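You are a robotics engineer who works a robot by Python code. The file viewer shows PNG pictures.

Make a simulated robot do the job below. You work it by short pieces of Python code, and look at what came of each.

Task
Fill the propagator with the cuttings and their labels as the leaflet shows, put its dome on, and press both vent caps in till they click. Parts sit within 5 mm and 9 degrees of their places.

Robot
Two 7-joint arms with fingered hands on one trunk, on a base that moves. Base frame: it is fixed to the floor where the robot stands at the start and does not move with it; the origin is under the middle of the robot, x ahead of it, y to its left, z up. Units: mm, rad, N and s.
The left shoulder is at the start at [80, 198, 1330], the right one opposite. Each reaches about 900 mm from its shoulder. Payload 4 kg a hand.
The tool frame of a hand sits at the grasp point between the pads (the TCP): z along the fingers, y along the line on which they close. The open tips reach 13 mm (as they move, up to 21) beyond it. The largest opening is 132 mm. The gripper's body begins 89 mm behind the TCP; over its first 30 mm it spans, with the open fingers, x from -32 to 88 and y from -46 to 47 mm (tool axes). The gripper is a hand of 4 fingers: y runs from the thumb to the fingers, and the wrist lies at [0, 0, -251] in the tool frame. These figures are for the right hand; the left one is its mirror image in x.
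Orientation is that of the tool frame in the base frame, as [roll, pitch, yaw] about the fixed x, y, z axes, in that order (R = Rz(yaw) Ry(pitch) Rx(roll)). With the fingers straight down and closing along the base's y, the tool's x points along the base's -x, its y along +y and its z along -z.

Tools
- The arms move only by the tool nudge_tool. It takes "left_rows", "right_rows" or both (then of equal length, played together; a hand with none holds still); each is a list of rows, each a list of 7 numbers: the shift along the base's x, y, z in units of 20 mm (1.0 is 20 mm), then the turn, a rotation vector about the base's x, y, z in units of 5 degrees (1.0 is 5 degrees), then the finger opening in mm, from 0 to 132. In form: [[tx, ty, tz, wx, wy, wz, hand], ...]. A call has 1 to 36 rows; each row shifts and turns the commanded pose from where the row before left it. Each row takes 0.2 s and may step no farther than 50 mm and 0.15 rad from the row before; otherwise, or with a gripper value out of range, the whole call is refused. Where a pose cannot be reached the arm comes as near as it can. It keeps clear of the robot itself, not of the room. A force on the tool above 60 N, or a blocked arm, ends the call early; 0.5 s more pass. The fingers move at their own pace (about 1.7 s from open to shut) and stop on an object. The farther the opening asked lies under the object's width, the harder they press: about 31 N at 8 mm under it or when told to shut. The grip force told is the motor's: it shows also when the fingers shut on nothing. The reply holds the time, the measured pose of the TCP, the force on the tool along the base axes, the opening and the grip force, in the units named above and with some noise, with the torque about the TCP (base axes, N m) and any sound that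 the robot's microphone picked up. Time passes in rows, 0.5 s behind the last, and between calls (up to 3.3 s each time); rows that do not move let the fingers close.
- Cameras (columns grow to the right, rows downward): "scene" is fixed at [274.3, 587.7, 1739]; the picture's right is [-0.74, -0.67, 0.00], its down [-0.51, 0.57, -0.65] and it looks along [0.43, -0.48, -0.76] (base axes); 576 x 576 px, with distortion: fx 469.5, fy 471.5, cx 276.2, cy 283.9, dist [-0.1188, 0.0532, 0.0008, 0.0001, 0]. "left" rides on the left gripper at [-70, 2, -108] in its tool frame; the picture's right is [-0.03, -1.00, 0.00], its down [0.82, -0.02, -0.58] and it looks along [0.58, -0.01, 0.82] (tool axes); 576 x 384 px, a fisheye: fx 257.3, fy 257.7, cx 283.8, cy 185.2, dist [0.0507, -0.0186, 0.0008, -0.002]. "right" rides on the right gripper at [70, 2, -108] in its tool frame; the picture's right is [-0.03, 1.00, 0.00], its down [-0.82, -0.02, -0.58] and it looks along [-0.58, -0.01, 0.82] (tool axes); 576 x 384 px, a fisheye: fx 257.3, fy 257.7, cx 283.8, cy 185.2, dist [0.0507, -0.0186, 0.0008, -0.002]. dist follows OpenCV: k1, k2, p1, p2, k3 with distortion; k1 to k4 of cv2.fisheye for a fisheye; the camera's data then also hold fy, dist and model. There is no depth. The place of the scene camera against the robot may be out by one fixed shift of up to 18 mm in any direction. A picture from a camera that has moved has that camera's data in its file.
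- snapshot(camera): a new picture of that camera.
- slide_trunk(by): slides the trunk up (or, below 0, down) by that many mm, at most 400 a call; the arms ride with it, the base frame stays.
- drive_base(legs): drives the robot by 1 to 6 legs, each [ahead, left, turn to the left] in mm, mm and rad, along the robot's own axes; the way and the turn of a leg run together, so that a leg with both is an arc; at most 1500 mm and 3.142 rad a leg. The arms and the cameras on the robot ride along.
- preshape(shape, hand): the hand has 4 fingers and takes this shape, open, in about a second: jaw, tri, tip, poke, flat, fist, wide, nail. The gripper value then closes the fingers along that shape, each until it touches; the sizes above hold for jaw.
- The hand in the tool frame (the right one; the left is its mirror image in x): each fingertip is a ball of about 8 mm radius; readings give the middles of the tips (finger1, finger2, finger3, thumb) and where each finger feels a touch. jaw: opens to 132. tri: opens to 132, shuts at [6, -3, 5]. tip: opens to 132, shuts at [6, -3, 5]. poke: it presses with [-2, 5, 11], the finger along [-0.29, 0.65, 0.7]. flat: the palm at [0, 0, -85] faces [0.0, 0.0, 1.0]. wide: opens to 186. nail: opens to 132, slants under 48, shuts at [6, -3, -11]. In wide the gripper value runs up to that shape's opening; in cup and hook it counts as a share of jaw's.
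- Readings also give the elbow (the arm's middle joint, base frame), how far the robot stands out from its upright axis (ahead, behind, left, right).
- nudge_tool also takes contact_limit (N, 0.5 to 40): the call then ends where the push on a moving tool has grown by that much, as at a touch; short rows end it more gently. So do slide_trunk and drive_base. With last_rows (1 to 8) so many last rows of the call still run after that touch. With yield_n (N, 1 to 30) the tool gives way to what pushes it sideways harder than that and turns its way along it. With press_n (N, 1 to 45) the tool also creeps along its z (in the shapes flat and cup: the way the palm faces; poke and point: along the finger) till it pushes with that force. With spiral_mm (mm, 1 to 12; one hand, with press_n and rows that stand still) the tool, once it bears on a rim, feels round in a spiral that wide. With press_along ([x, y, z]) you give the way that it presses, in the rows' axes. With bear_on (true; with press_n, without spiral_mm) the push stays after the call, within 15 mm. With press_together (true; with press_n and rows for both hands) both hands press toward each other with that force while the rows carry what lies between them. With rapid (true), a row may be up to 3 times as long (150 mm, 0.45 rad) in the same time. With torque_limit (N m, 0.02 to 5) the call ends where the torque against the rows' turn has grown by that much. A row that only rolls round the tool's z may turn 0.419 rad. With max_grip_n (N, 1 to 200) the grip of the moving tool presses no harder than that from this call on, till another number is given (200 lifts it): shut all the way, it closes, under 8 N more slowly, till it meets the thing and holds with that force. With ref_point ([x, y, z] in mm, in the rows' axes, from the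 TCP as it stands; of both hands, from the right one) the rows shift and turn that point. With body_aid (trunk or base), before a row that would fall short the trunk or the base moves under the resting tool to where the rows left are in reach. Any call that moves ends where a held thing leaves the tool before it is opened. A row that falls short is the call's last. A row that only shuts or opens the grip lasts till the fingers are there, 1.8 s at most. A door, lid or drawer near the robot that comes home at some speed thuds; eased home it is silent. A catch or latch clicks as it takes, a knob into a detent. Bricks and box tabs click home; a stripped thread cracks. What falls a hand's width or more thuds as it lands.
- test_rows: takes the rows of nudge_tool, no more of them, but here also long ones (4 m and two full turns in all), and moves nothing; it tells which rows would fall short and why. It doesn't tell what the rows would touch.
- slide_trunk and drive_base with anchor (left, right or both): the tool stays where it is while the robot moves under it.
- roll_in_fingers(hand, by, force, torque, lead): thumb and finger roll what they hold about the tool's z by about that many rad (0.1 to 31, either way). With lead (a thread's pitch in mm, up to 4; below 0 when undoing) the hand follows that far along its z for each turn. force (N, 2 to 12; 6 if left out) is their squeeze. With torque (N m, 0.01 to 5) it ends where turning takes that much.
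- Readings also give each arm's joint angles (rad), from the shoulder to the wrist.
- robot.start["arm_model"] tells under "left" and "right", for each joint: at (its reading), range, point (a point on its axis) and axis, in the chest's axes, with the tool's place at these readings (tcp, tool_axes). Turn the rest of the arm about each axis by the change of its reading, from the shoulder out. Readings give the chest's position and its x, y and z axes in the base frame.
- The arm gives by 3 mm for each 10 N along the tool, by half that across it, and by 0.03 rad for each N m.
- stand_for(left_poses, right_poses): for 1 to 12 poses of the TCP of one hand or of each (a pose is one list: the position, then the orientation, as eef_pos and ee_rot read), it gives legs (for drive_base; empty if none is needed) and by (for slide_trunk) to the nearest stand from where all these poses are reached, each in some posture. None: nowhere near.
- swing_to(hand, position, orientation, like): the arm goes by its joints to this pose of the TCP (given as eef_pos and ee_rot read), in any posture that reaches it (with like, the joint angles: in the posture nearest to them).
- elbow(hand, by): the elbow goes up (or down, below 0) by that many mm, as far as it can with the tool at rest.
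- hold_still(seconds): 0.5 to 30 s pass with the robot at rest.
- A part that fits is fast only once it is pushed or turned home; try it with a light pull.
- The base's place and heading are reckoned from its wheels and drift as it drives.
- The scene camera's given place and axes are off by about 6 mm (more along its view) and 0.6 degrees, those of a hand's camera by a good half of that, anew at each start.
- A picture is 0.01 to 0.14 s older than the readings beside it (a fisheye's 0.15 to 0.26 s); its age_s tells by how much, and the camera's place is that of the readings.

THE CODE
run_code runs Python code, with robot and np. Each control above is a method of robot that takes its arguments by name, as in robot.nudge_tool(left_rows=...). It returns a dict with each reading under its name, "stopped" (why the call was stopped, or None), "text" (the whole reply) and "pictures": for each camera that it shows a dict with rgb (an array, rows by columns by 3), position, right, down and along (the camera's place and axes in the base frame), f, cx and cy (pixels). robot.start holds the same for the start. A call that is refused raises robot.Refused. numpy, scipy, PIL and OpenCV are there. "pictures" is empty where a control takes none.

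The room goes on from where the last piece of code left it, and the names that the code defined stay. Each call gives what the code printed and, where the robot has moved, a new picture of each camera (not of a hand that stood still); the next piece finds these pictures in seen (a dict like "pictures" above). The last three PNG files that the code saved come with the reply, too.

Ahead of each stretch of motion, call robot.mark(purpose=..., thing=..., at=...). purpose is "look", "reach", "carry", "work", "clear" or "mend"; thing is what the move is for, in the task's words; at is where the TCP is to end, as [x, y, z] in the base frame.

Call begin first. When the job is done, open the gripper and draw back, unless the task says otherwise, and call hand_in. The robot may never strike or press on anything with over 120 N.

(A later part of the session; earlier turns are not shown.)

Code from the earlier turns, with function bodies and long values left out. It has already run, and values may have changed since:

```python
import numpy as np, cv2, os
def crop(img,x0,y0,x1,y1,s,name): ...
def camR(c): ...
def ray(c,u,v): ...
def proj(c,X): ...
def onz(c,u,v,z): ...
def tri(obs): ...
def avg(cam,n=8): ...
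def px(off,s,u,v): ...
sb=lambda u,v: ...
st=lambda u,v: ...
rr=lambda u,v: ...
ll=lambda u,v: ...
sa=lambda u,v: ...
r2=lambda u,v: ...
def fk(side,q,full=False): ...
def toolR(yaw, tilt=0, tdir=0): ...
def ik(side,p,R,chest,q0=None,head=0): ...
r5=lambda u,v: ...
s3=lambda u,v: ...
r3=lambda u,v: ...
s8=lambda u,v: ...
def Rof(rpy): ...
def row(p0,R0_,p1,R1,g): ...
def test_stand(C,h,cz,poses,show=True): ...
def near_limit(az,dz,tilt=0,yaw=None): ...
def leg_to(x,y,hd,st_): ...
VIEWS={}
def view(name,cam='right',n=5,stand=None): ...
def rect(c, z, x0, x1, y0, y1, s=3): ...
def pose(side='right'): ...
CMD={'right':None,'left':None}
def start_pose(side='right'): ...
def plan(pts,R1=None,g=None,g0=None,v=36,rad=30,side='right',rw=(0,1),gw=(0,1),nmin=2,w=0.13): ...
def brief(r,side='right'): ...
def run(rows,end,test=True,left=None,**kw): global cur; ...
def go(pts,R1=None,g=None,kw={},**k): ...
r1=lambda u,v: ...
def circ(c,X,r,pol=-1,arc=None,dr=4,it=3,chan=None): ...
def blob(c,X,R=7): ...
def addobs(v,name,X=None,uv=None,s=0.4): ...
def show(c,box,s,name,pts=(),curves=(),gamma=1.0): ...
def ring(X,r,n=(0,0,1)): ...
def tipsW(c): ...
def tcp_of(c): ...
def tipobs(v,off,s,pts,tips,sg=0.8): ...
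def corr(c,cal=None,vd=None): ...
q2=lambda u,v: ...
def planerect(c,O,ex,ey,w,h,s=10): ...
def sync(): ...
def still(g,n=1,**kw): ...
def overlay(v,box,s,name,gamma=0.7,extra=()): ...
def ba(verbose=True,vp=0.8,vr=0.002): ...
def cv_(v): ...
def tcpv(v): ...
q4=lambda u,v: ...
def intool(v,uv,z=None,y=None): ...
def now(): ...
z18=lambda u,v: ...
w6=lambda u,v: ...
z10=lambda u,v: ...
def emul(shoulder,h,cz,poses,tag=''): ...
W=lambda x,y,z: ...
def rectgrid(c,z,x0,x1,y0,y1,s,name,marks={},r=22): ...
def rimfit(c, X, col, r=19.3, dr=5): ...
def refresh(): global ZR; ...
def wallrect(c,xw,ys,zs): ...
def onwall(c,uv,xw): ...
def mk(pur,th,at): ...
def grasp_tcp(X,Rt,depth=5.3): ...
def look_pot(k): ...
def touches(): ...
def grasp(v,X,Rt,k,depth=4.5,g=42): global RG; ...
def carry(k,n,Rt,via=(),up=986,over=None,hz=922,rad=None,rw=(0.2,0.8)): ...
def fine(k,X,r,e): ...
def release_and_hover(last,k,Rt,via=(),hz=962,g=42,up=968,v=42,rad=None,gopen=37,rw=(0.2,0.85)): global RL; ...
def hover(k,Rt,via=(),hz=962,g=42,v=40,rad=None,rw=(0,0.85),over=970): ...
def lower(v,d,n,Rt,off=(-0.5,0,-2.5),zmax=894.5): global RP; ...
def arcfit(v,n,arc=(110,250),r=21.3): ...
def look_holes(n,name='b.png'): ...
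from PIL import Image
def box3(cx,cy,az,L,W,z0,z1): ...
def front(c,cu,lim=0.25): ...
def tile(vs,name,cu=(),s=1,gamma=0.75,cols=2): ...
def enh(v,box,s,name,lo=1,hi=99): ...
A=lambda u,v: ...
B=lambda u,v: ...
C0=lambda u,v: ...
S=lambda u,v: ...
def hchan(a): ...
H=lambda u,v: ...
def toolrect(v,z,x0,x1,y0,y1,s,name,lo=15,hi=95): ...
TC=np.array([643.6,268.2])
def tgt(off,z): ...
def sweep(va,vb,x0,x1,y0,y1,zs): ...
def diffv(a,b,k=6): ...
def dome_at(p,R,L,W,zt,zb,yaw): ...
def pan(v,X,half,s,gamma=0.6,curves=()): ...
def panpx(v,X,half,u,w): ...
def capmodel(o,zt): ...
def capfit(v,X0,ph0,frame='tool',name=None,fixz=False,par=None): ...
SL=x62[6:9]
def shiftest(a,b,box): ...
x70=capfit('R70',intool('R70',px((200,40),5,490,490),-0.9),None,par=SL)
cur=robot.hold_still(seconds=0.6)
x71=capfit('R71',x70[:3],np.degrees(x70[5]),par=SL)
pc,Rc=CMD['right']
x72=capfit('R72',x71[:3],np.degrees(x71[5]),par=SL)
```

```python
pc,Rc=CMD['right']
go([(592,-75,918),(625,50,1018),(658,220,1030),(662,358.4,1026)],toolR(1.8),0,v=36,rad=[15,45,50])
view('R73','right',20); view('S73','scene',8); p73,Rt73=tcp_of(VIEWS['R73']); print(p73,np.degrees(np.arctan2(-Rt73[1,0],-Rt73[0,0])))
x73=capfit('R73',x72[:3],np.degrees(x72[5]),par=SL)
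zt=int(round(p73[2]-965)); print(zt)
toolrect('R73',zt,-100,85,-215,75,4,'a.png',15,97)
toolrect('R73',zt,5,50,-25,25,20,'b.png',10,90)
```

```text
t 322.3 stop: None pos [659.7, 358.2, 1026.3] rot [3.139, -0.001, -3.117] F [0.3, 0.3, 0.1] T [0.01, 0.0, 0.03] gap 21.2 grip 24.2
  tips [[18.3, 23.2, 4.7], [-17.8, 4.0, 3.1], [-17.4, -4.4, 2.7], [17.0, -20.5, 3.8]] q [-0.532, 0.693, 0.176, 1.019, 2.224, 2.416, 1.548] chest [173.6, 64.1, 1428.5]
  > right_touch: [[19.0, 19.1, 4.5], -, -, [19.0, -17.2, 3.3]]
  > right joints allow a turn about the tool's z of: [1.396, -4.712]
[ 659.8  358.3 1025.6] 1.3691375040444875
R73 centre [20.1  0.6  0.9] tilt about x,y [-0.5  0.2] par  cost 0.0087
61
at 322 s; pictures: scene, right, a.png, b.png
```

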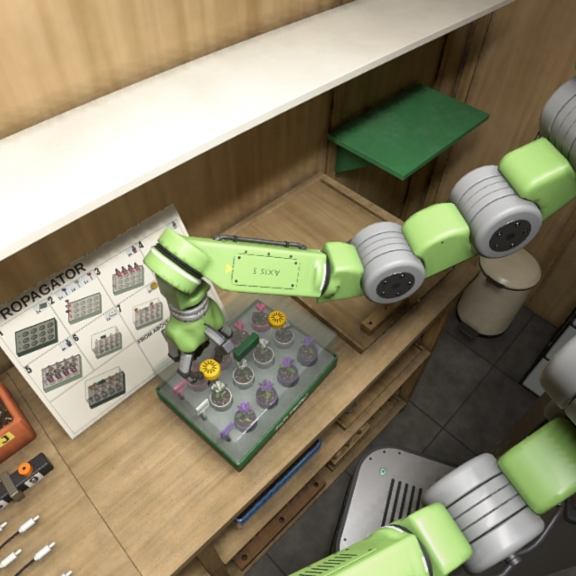

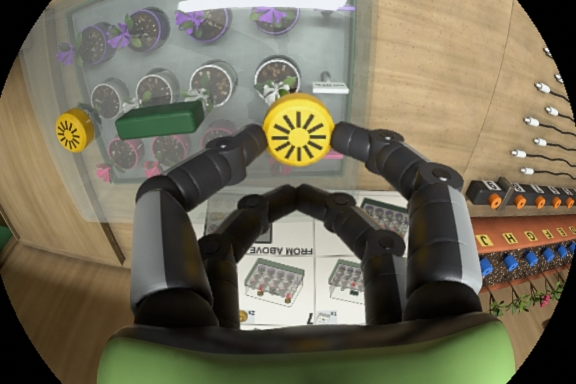

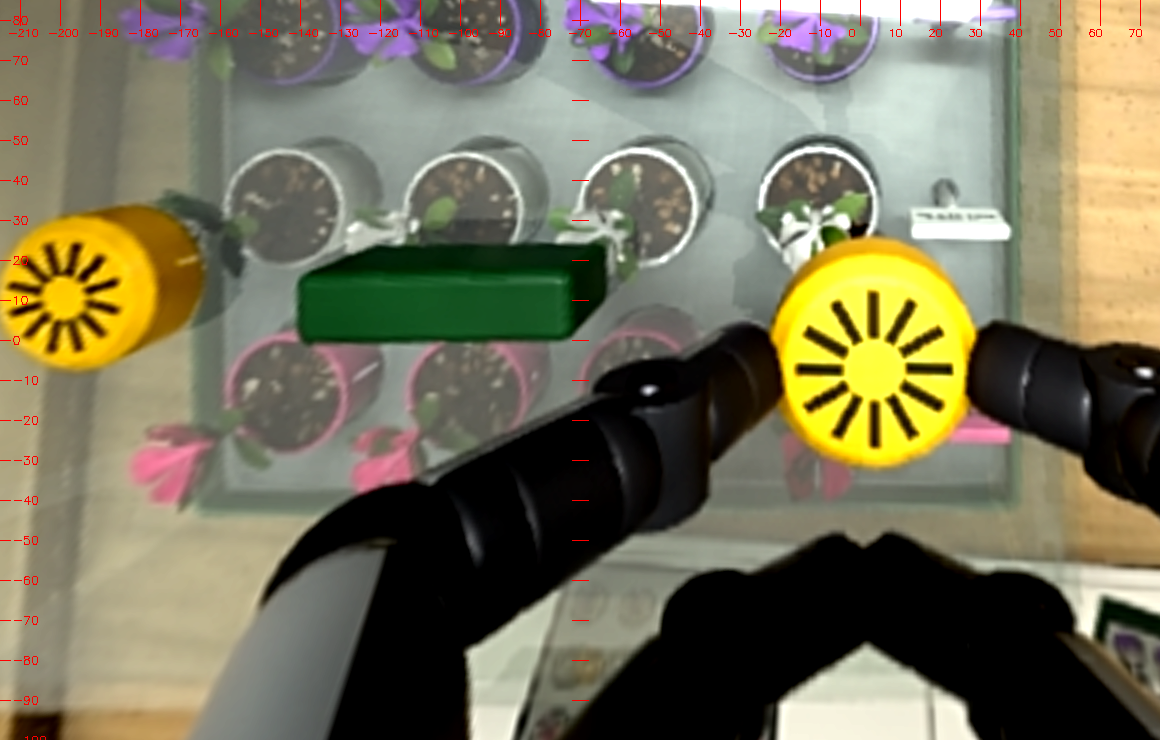

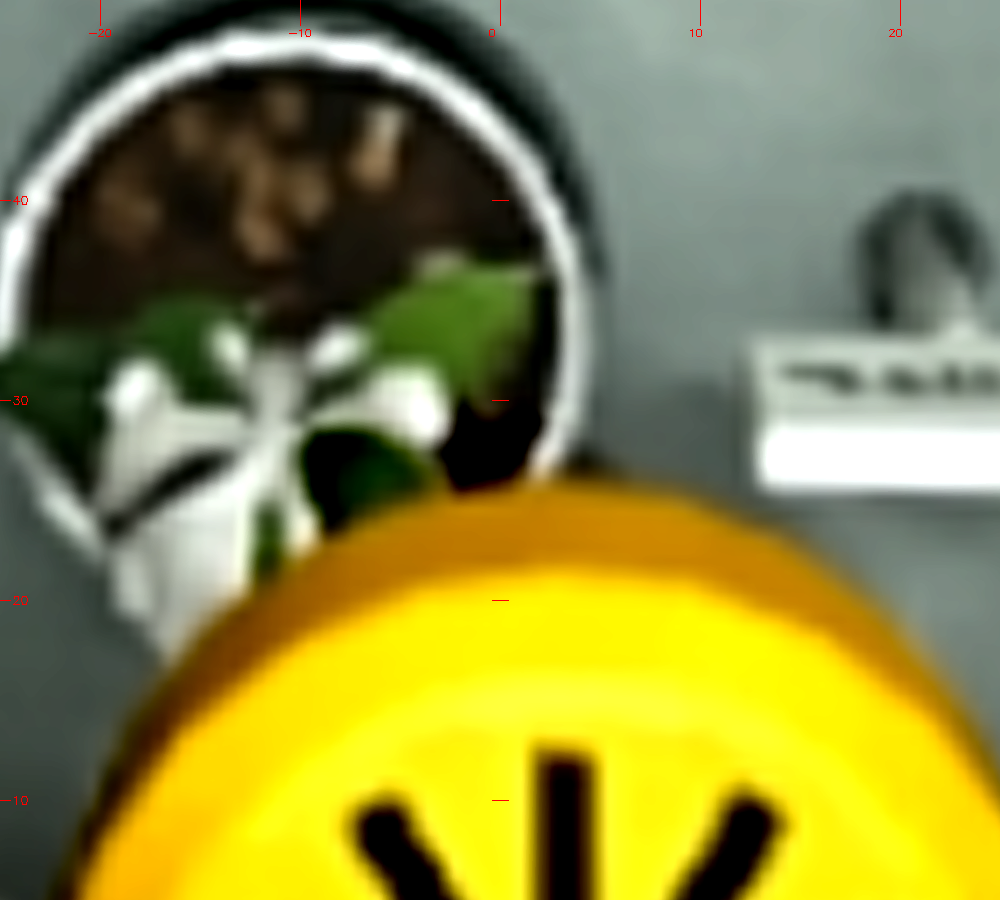

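```python
c=corr(VIEWS['R73']); 
xs=np.arange(40,15,-1/25); ys=np.arange(-20,18,1/25); Xg,Yg=np.meshgrid(xs,ys,indexing='ij')
P=p73+np.stack([Xg,Yg,np.full_like(Xg,61)],-1)@Rt73.T; uv=proj(c,P).astype(np.float32)
im=cv2.remap(c['rgb'],uv[...,0],uv[...,1],cv2.INTER_CUBIC).astype(float); im=(np.clip((im-20)/130,0,1)**0.8*255).astype(np.uint8)
im2=im.copy(); cv2.circle(im2,(int((-1.4+20)*25),int((40-16.6)*25)),int(11.8*25),(0,255,255),1)
Image.fromarray(np.vstack([im,im2])).save('a.png')
xr=capfit('R73',intool('R73',(70,131),45),None,par=SL)
show(c,(30,80,230,180),6,'b.png',[],[ring(p73+Rt73@xr[:3],15),ring(p73+Rt73@xr[:3]-[0,0,3],17.8),ring(p73+Rt73@xr[:3]-[0,0,16],17.8)],0.8)
```

```text
R73 centre [ 67.2 -18.6 -95.4] tilt about x,y [-21.4   6.4] par  cost 0.2279
at 322 s; pictures: a.png, b.png
```

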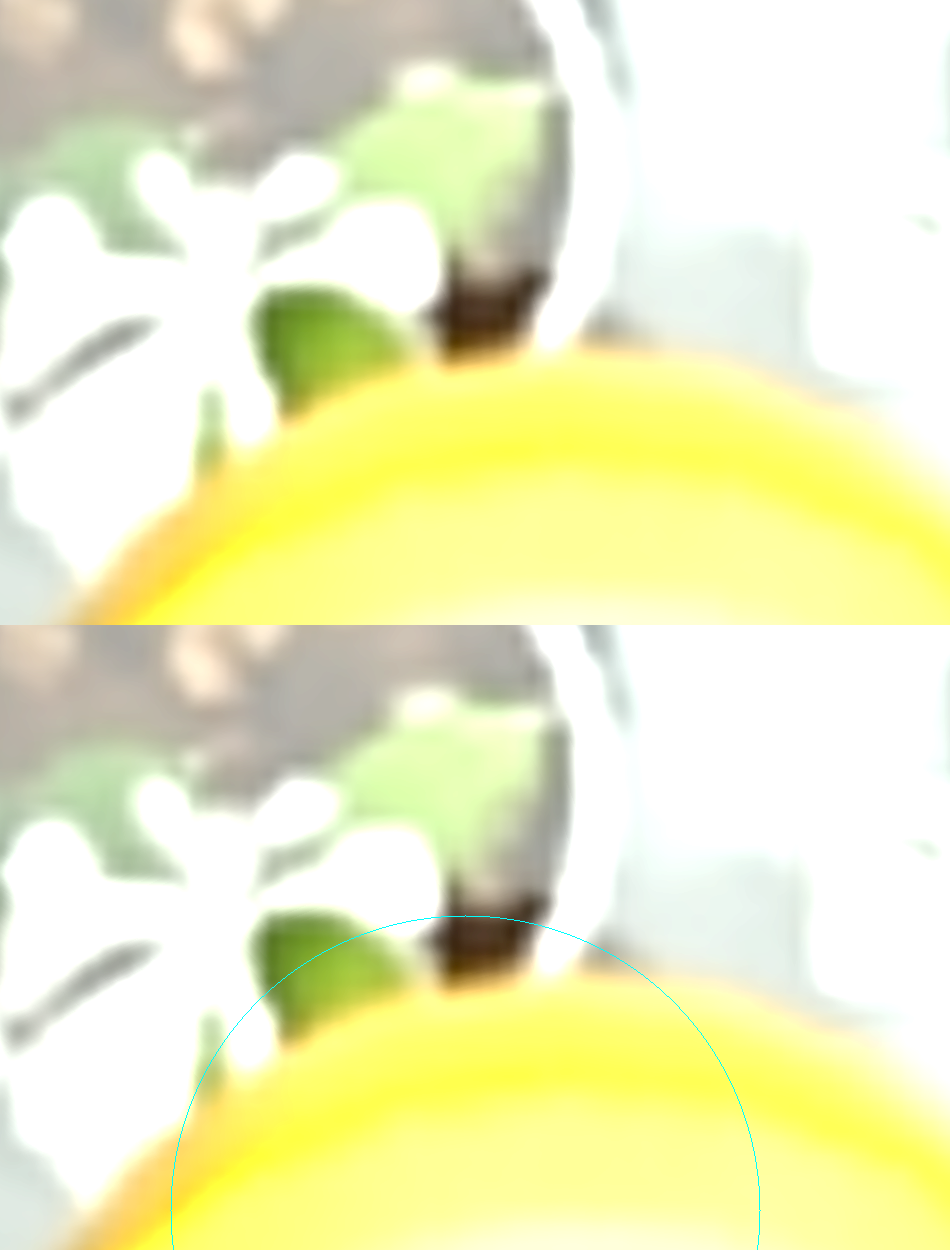

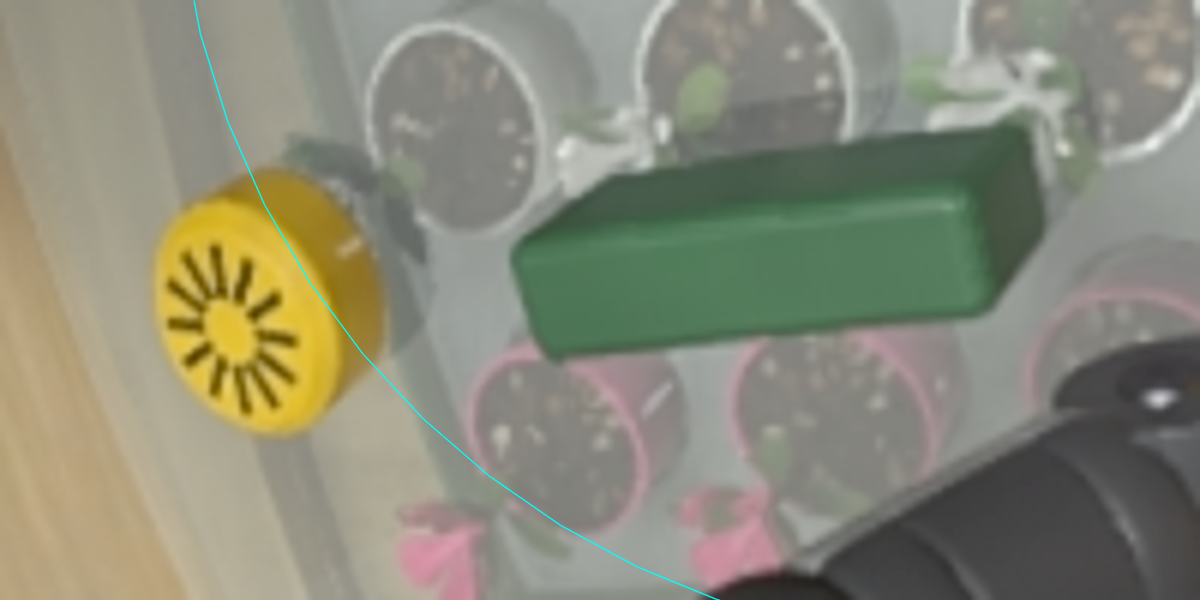

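```python
print(intool('R73',px((30,80),6,1037,170),61), intool('R73',px((30,80),6,1020,124),61))
pc,Rc=CMD['right']; d=Rt73@[-3.0,-1.8,0]; d[2]=0; print(pc,d)
go([pc+d+[0,0,-15],pc+d+[0,0,-29]],None,0,v=12,rad=8)
pc2=CMD['right'][0]
go([pc2+[0,0,-19]],None,0,kw=dict(contact_limit=4),v=2.5)
view('R74','right',10); view('S74','scene',8); p74,Rt74=tcp_of(VIEWS['R74']); print(p74, p73[2]-p74[2])
x74=capfit('R74',x73[:3],np.degrees(x73[5]),par=SL)
toolrect('R74',int(round(p74[2]-965)),-100,85,-215,75,4,'a.png',15,97)
```

```text
[ 18.2 -63.5  61. ] [ 24.  -64.6  61. ]
[ 662.   358.4 1026. ] [ 3.  -1.7  0. ]
t 323.8 stop: None pos [664.4, 355.7, 997.7] rot [3.139, -0.001, -3.117] F [0.3, 0.0, 0.8] T [-0.01, 0.03, 0.01] gap 21.2 grip 23.6
  tips [[18.3, 23.2, 4.7], [-17.8, 4.0, 3.1], [-17.4, -4.4, 2.7], [17.0, -20.5, 3.8]] q [-0.524, 0.705, 0.112, 1.0, 2.313, 2.286, 1.628] chest [173.6, 64.1, 1428.5]
  > right_touch: [[18.9, 19.4, 4.4], -, -, [18.8, -17.5, 3.4]]
  > right joints allow a turn about the tool's z of: [1.396, -4.712]
t 326.1 stop: stopped in row 9 (right hand): the force on the tool changed by as much as was asked; the commanded pose now lies on the row's line, as far along as the tool got pos [662.6, 355.9, 983.2] rot [-3.14, -0.003, -3.112] F [1.2, 0.9, 2.1] T [0.02, 0.05, -0.02] gap 21.0 grip 24.2
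  tips [[18.3, 23.2, 4.7], [-17.8, 4.0, 3.1], [-17.4, -4.4, 2.7], [17.0, -20.5, 3.8]] q [-0.525, 0.712, 0.082, 0.981, 2.353, 2.224, 1.665] chest [173.4, 64.3, 1428.4]
  > right_touch: [[18.8, 19.4, 5.2], -, -, [19.0, -16.7, 3.5]]
  > right joints allow a turn about the tool's z of: [1.222, -4.712]
  > stopped in row 9 (right hand): the force on the tool changed by as much as was asked; the commanded pose now lies on the row's line, as far along as the tool got
[663.9 354.6 983.4] 42.213776320077386
R74 centre [20.3  0.7  0.8] tilt about x,y [0.3 0.1] par  cost 0.0079
at 326 s; pictures: scene, right, a.png
```

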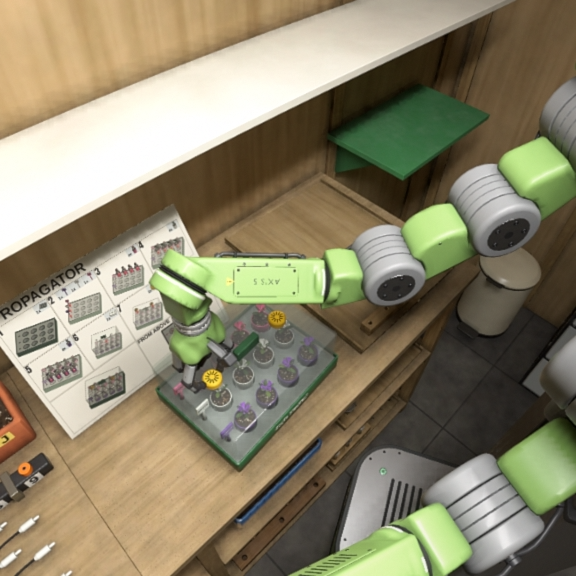

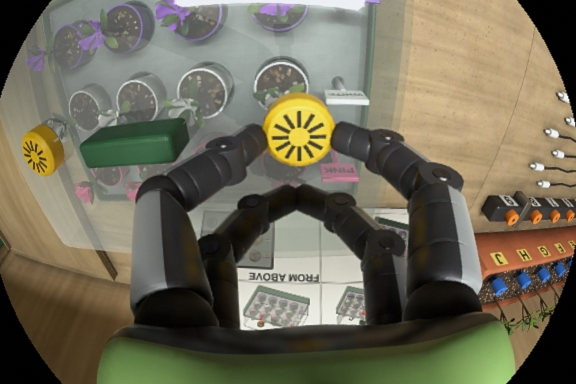

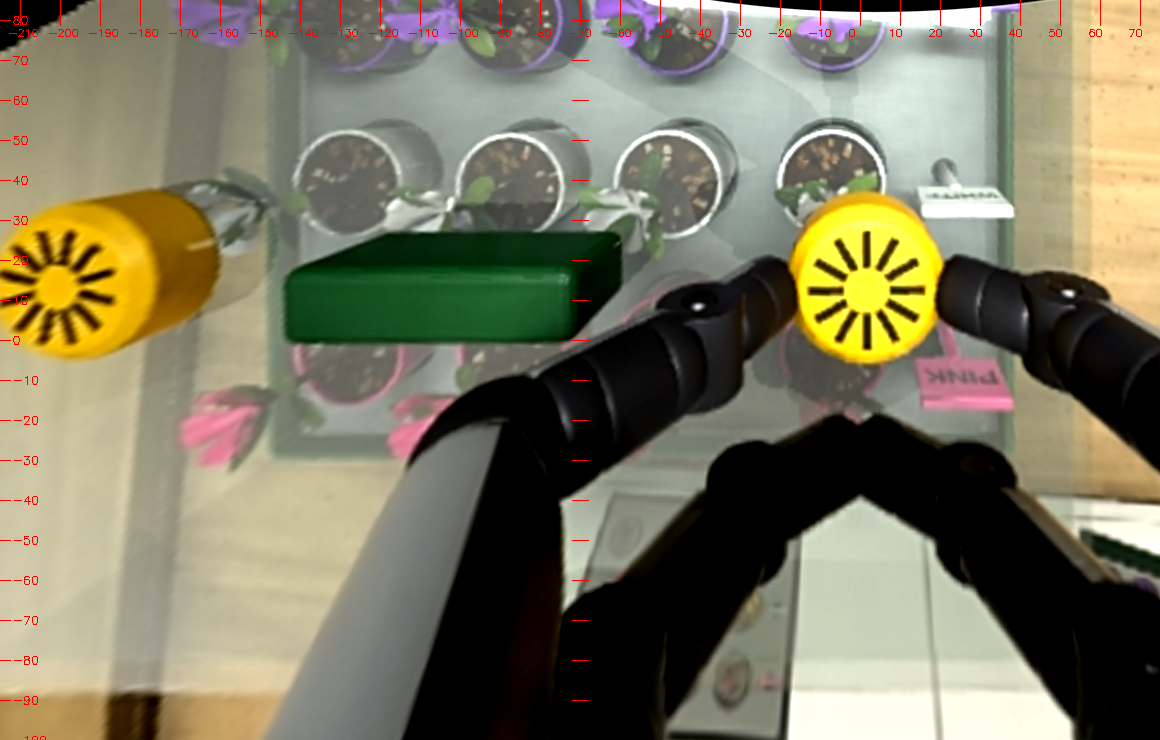

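```python
p,R=now(); print(p)
mk('work','vent cap',p+[0,0,-2])
still(0,7,press_n=23)
view('R75','right',10); view('S75','scene',8); p75,Rt75=tcp_of(VIEWS['R75']); print(p75)
x75=capfit('R75',x74[:3],np.degrees(x74[5]),par=SL); print(p75+Rt75@x75[:3], p74+Rt74@x74[:3])
```

```text
[663.3 355.2 983.3]
t 327.7 stop: None pos [662.3, 358.4, 980.6] rot [3.136, -0.01, -3.109] F [-3.4, -3.5, 22.7] T [-0.1, 0.43, 0.08] gap 22.3 grip 24.0
  tips [[18.3, 22.8, 4.5], [-17.8, 4.0, 3.1], [-17.4, -4.4, 2.7], [17.0, -20.5, 3.8]] q [-0.52, 0.737, 0.061, 0.953, 2.388, 2.182, 1.686] chest [168.8, 63.2, 1427.3]
  > right_mean force: [-2.02, -3.47, 16.79]
  > right_touch: [[18.8, 18.1, 3.8], -, -, [19.2, -16.4, 4.0]]
  > right joints allow a turn about the tool's z of: [1.222, -4.712]
  > heard: snap
[663.6 356.2 980.3]
R75 centre [20.6  0.2 -1.2] tilt about x,y [0.5 0. ] par  cost 0.0091
[643.  355.8 981.6] [643.6 354.7 982.7]
at 328 s; pictures: scene, right
```

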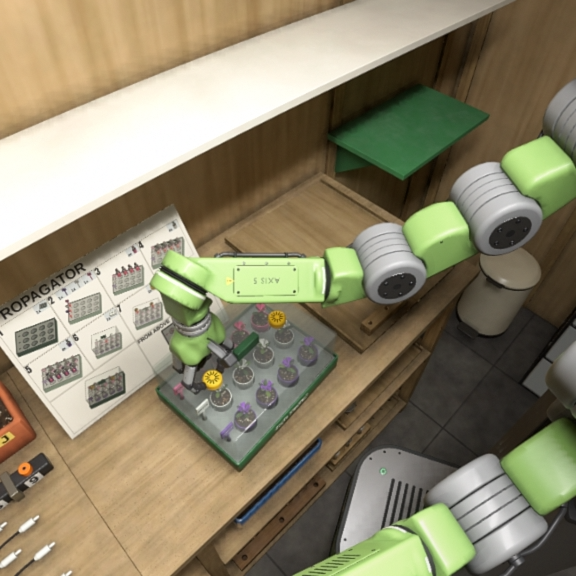

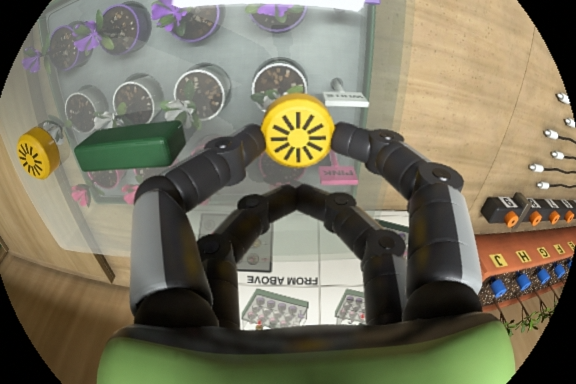

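```python
p,R=now(); print(p)
mk('clear','vent cap',[500,265,1075])
still(50,1,max_grip_n=200)
assert cur['right_finger_gap']>42
p,R=now(); print(p)
CMD['right']=(p+[0,0,12],R)
rows,end=plan([p+[0,0,52],(500,265,1087)],None,132,v=36,rad=35,gw=(0.25,1))
rows[0][2]+=12/20
run(rows,end)
view('R76','right',12); view('S76','scene',12); print(tcp_of(VIEWS['R76'])[0])
show(cv_('S76'),(140,260,360,480),5,'a.png',[],[],0.9)
show(cv_('R76'),(130,70,450,300),4,'b.png',[],[],0.9)
```

```text
[662.9 357.3 980.4]
t 330.8 stop: None pos [662.8, 358.2, 980.8] rot [-3.141, -0.022, -3.109] F [0.2, 0.5, 0.5] T [0.02, -0.01, 0.01] gap 50.0 grip 0.1
  tips [[18.2, 32.9, 4.9], [-18.4, 31.0, 5.2], [-17.8, -31.5, 4.3], [17.6, -32.4, 5.1]] q [-0.518, 0.73, 0.073, 0.958, 2.374, 2.217, 1.663] chest [172.3, 65.6, 1428.0]
  > right_mean force: [-0.27, 0.21, 0.19]
  > right joints allow a turn about the tool's z of: [1.222, -4.712]
[663.2 357.4 981.2]
t 333.0 stop: None pos [500.4, 262.8, 1073.5] rot [-3.139, 0.003, -3.107] F [-0.5, -0.4, -0.6] T [0.01, 0.0, 0.03] gap 115.8 grip 0.1
  tips [[17.9, 69.0, 6.5], [-18.8, 68.5, 5.4], [-17.9, -68.6, 5.1], [18.4, -70.3, 6.2]] q [-0.712, -0.333, 1.36, 1.026, 1.885, 2.815, 1.384] chest [171.2, 64.2, 1432.3]
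  > right joints allow a turn about the tool's z of: [1.571, -4.538]
[ 500.3  261.3 1072.9]
at 333 s; pictures: scene, right, a.png, b.png
```

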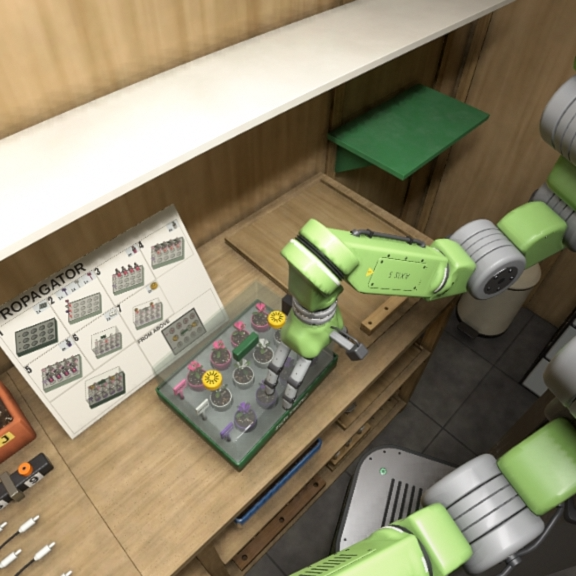

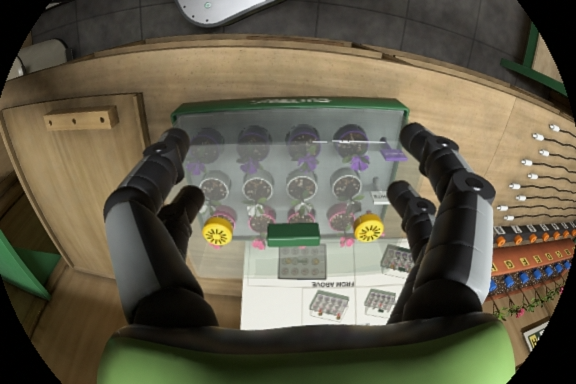

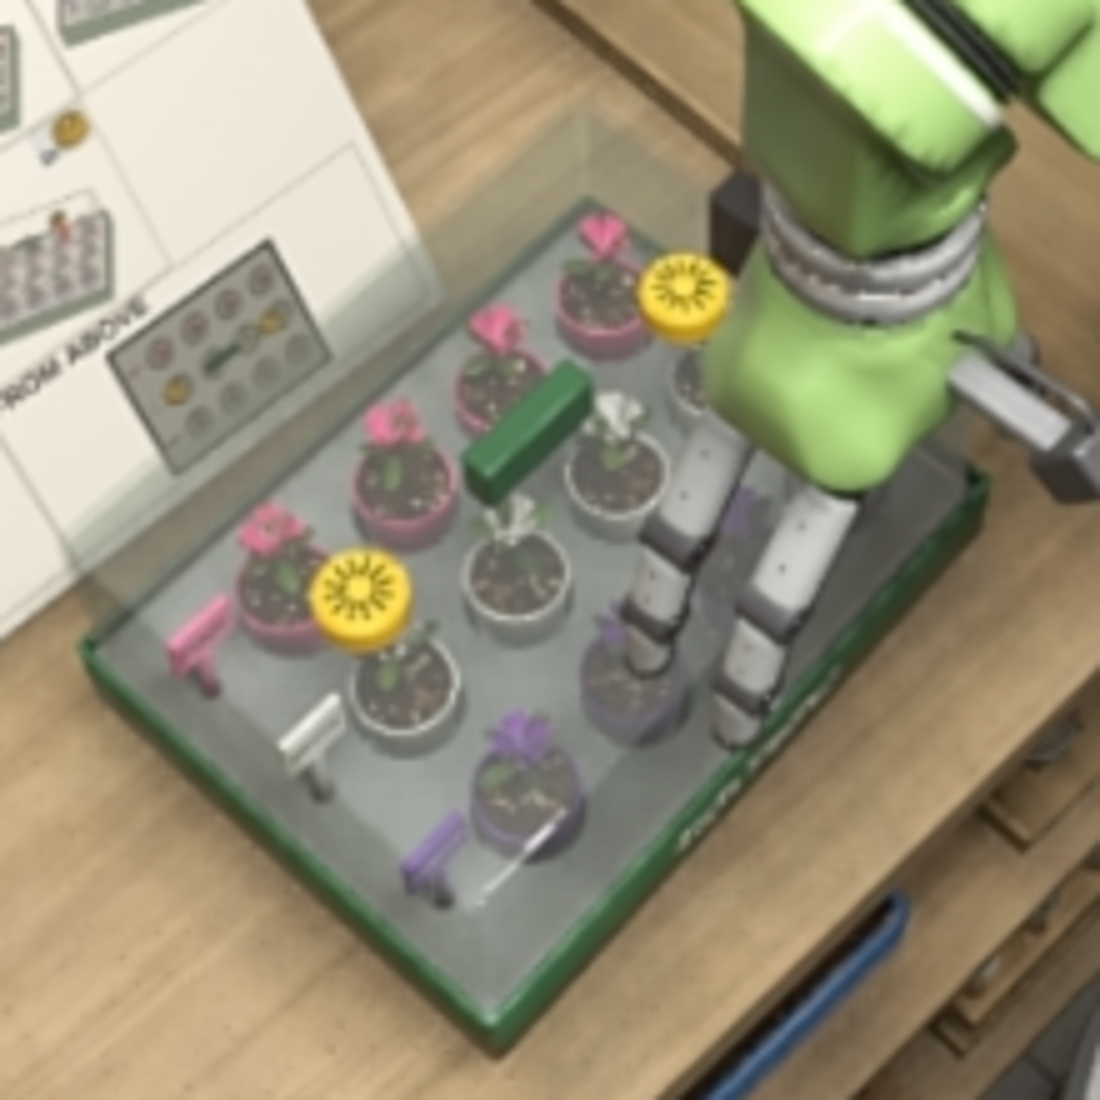

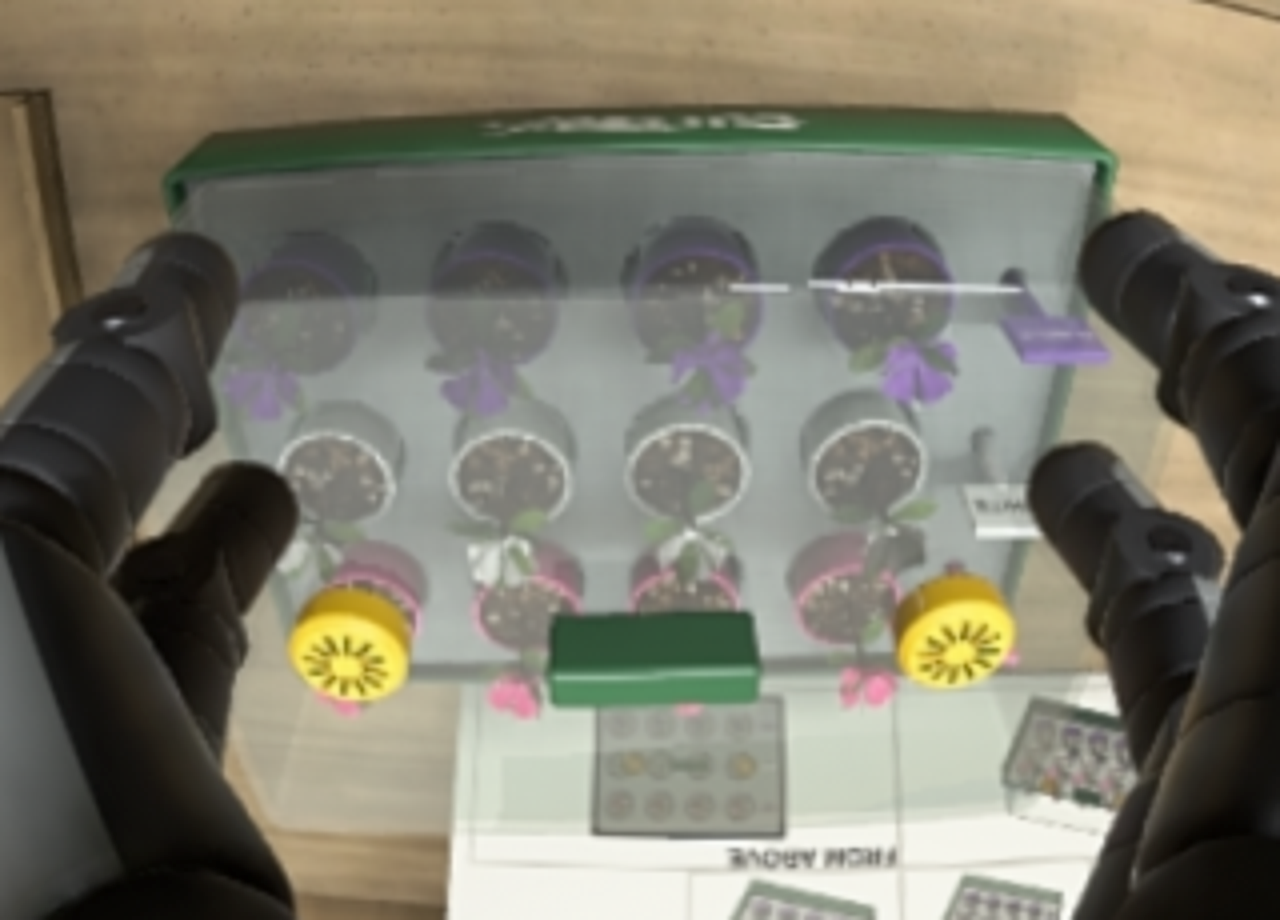

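```python
Rr=lambda u,v:(cv_('R76'),*px((130,70),4,u,v)); Ss=lambda u,v:(cv_('S76'),*px((140,260),5,u,v))
A1=tri([Rr(346,665),Ss(685,287)]); A2=tri([Rr(960,650),Ss(361,587)]); print(A1,A2)
m=(A1[0]+A2[0])/2; d=A2[0]-A1[0]; print('dome centre',m,'azimuth',np.degrees(np.arctan2(d[1],d[0])),'spacing',np.linalg.norm(d),'tray',TC)
print('tray corners S55->S76',shiftest('S55','S76',(222,455,258,475)),shiftest('S55','S76',(150,388,166,410)))
for n,b in dict(pink=(170,377,189,401),white=(193,397,212,422),purple=(217,420,235,443)).items(): print(n,shiftest('S55','S76',b),shiftest('S61','S76',b))
Image.fromarray(np.hstack([VIEWS['S0']['rgb'],VIEWS['S76']['rgb']])).save('a.png')
show(cv_('S76'),(0,200,240,440),4,'b.png',[],[],1.1)
```

```text
(array([649.1, 175.3, 975.8]), [array([ 0.4, -0.3]), array([ 0.1, -0.3])]) (array([643.7, 356. , 976.2]), [array([-0.3,  0.5]), array([0.1, 0.4])])
dome centre [646.4 265.6 976. ] azimuth 91.71122837996452 spacing 180.78470523087844 tray [643.6 268.2]
tray corners S55->S76 (array([ 0.1, -0.2], dtype=float32), 0.896) (array([0.5, 0.1], dtype=float32), 0.809)
pink (array([ 0.1, -0. ], dtype=float32), 0.815) (array([-0.2,  0.1], dtype=float32), 0.962)
white (array([ 0. , -0.1], dtype=float32), 0.891) (array([-0.1,  0.1], dtype=float32), 0.973)
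purple (array([0.4, 0.8], dtype=float32), 0.787) (array([-0.1,  0.3], dtype=float32), 0.956)
at 333 s; pictures: a.png, b.png
```

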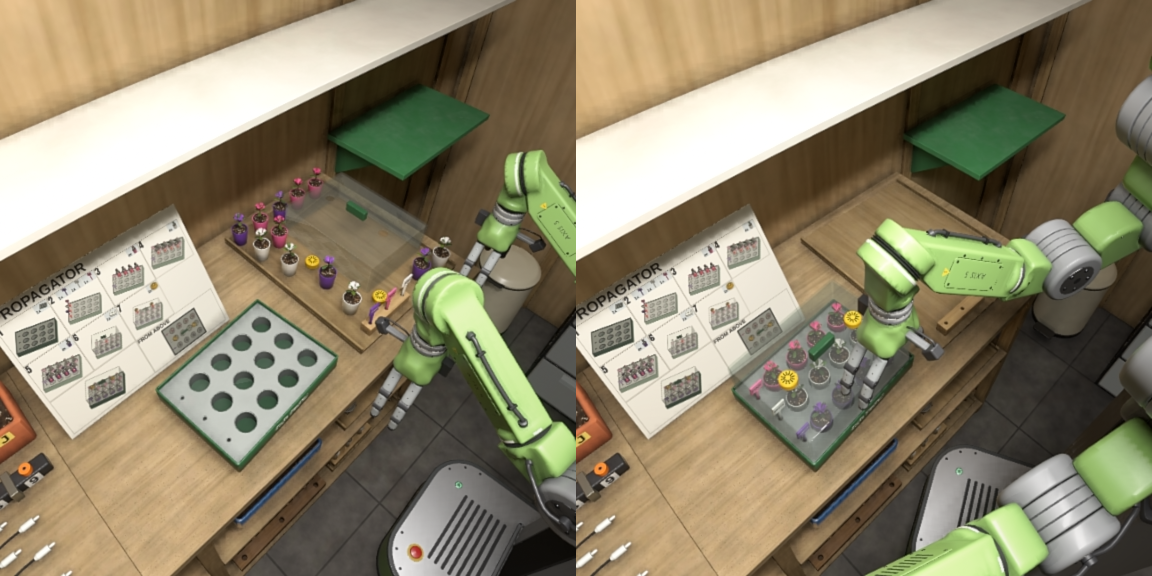

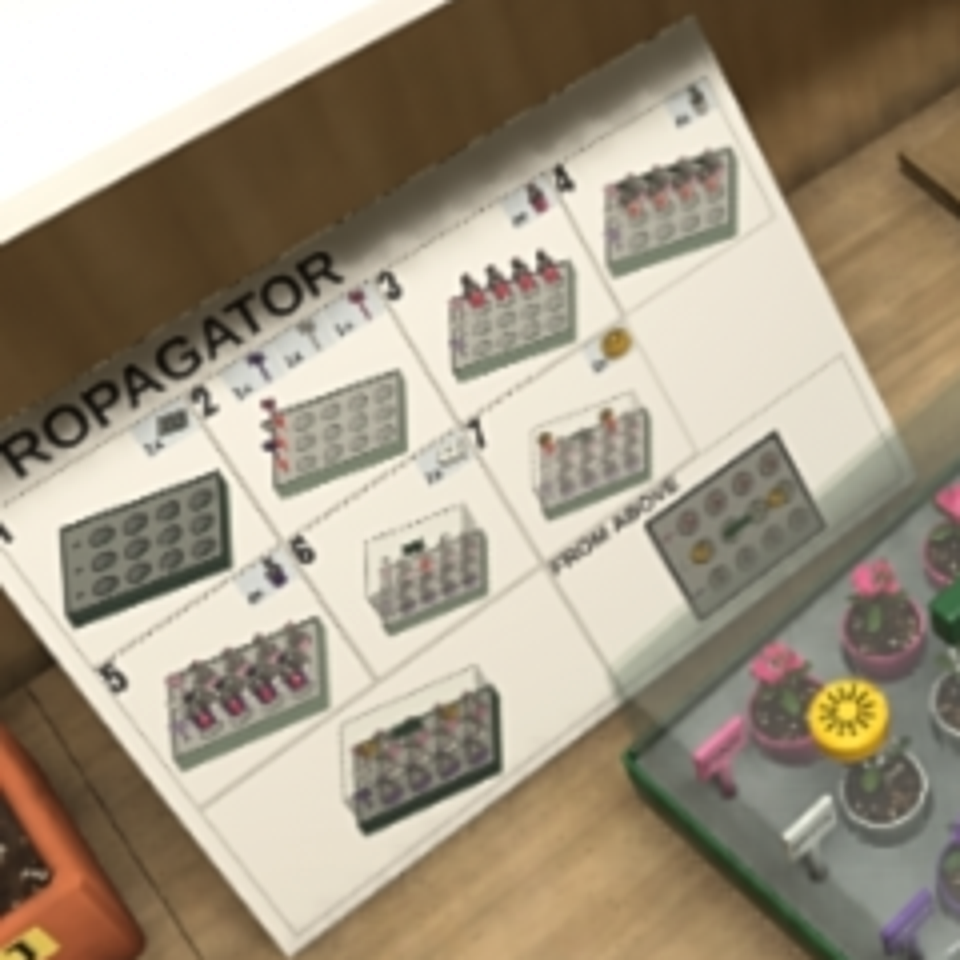

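Request:
hand_in()

```text
Handed in.
```

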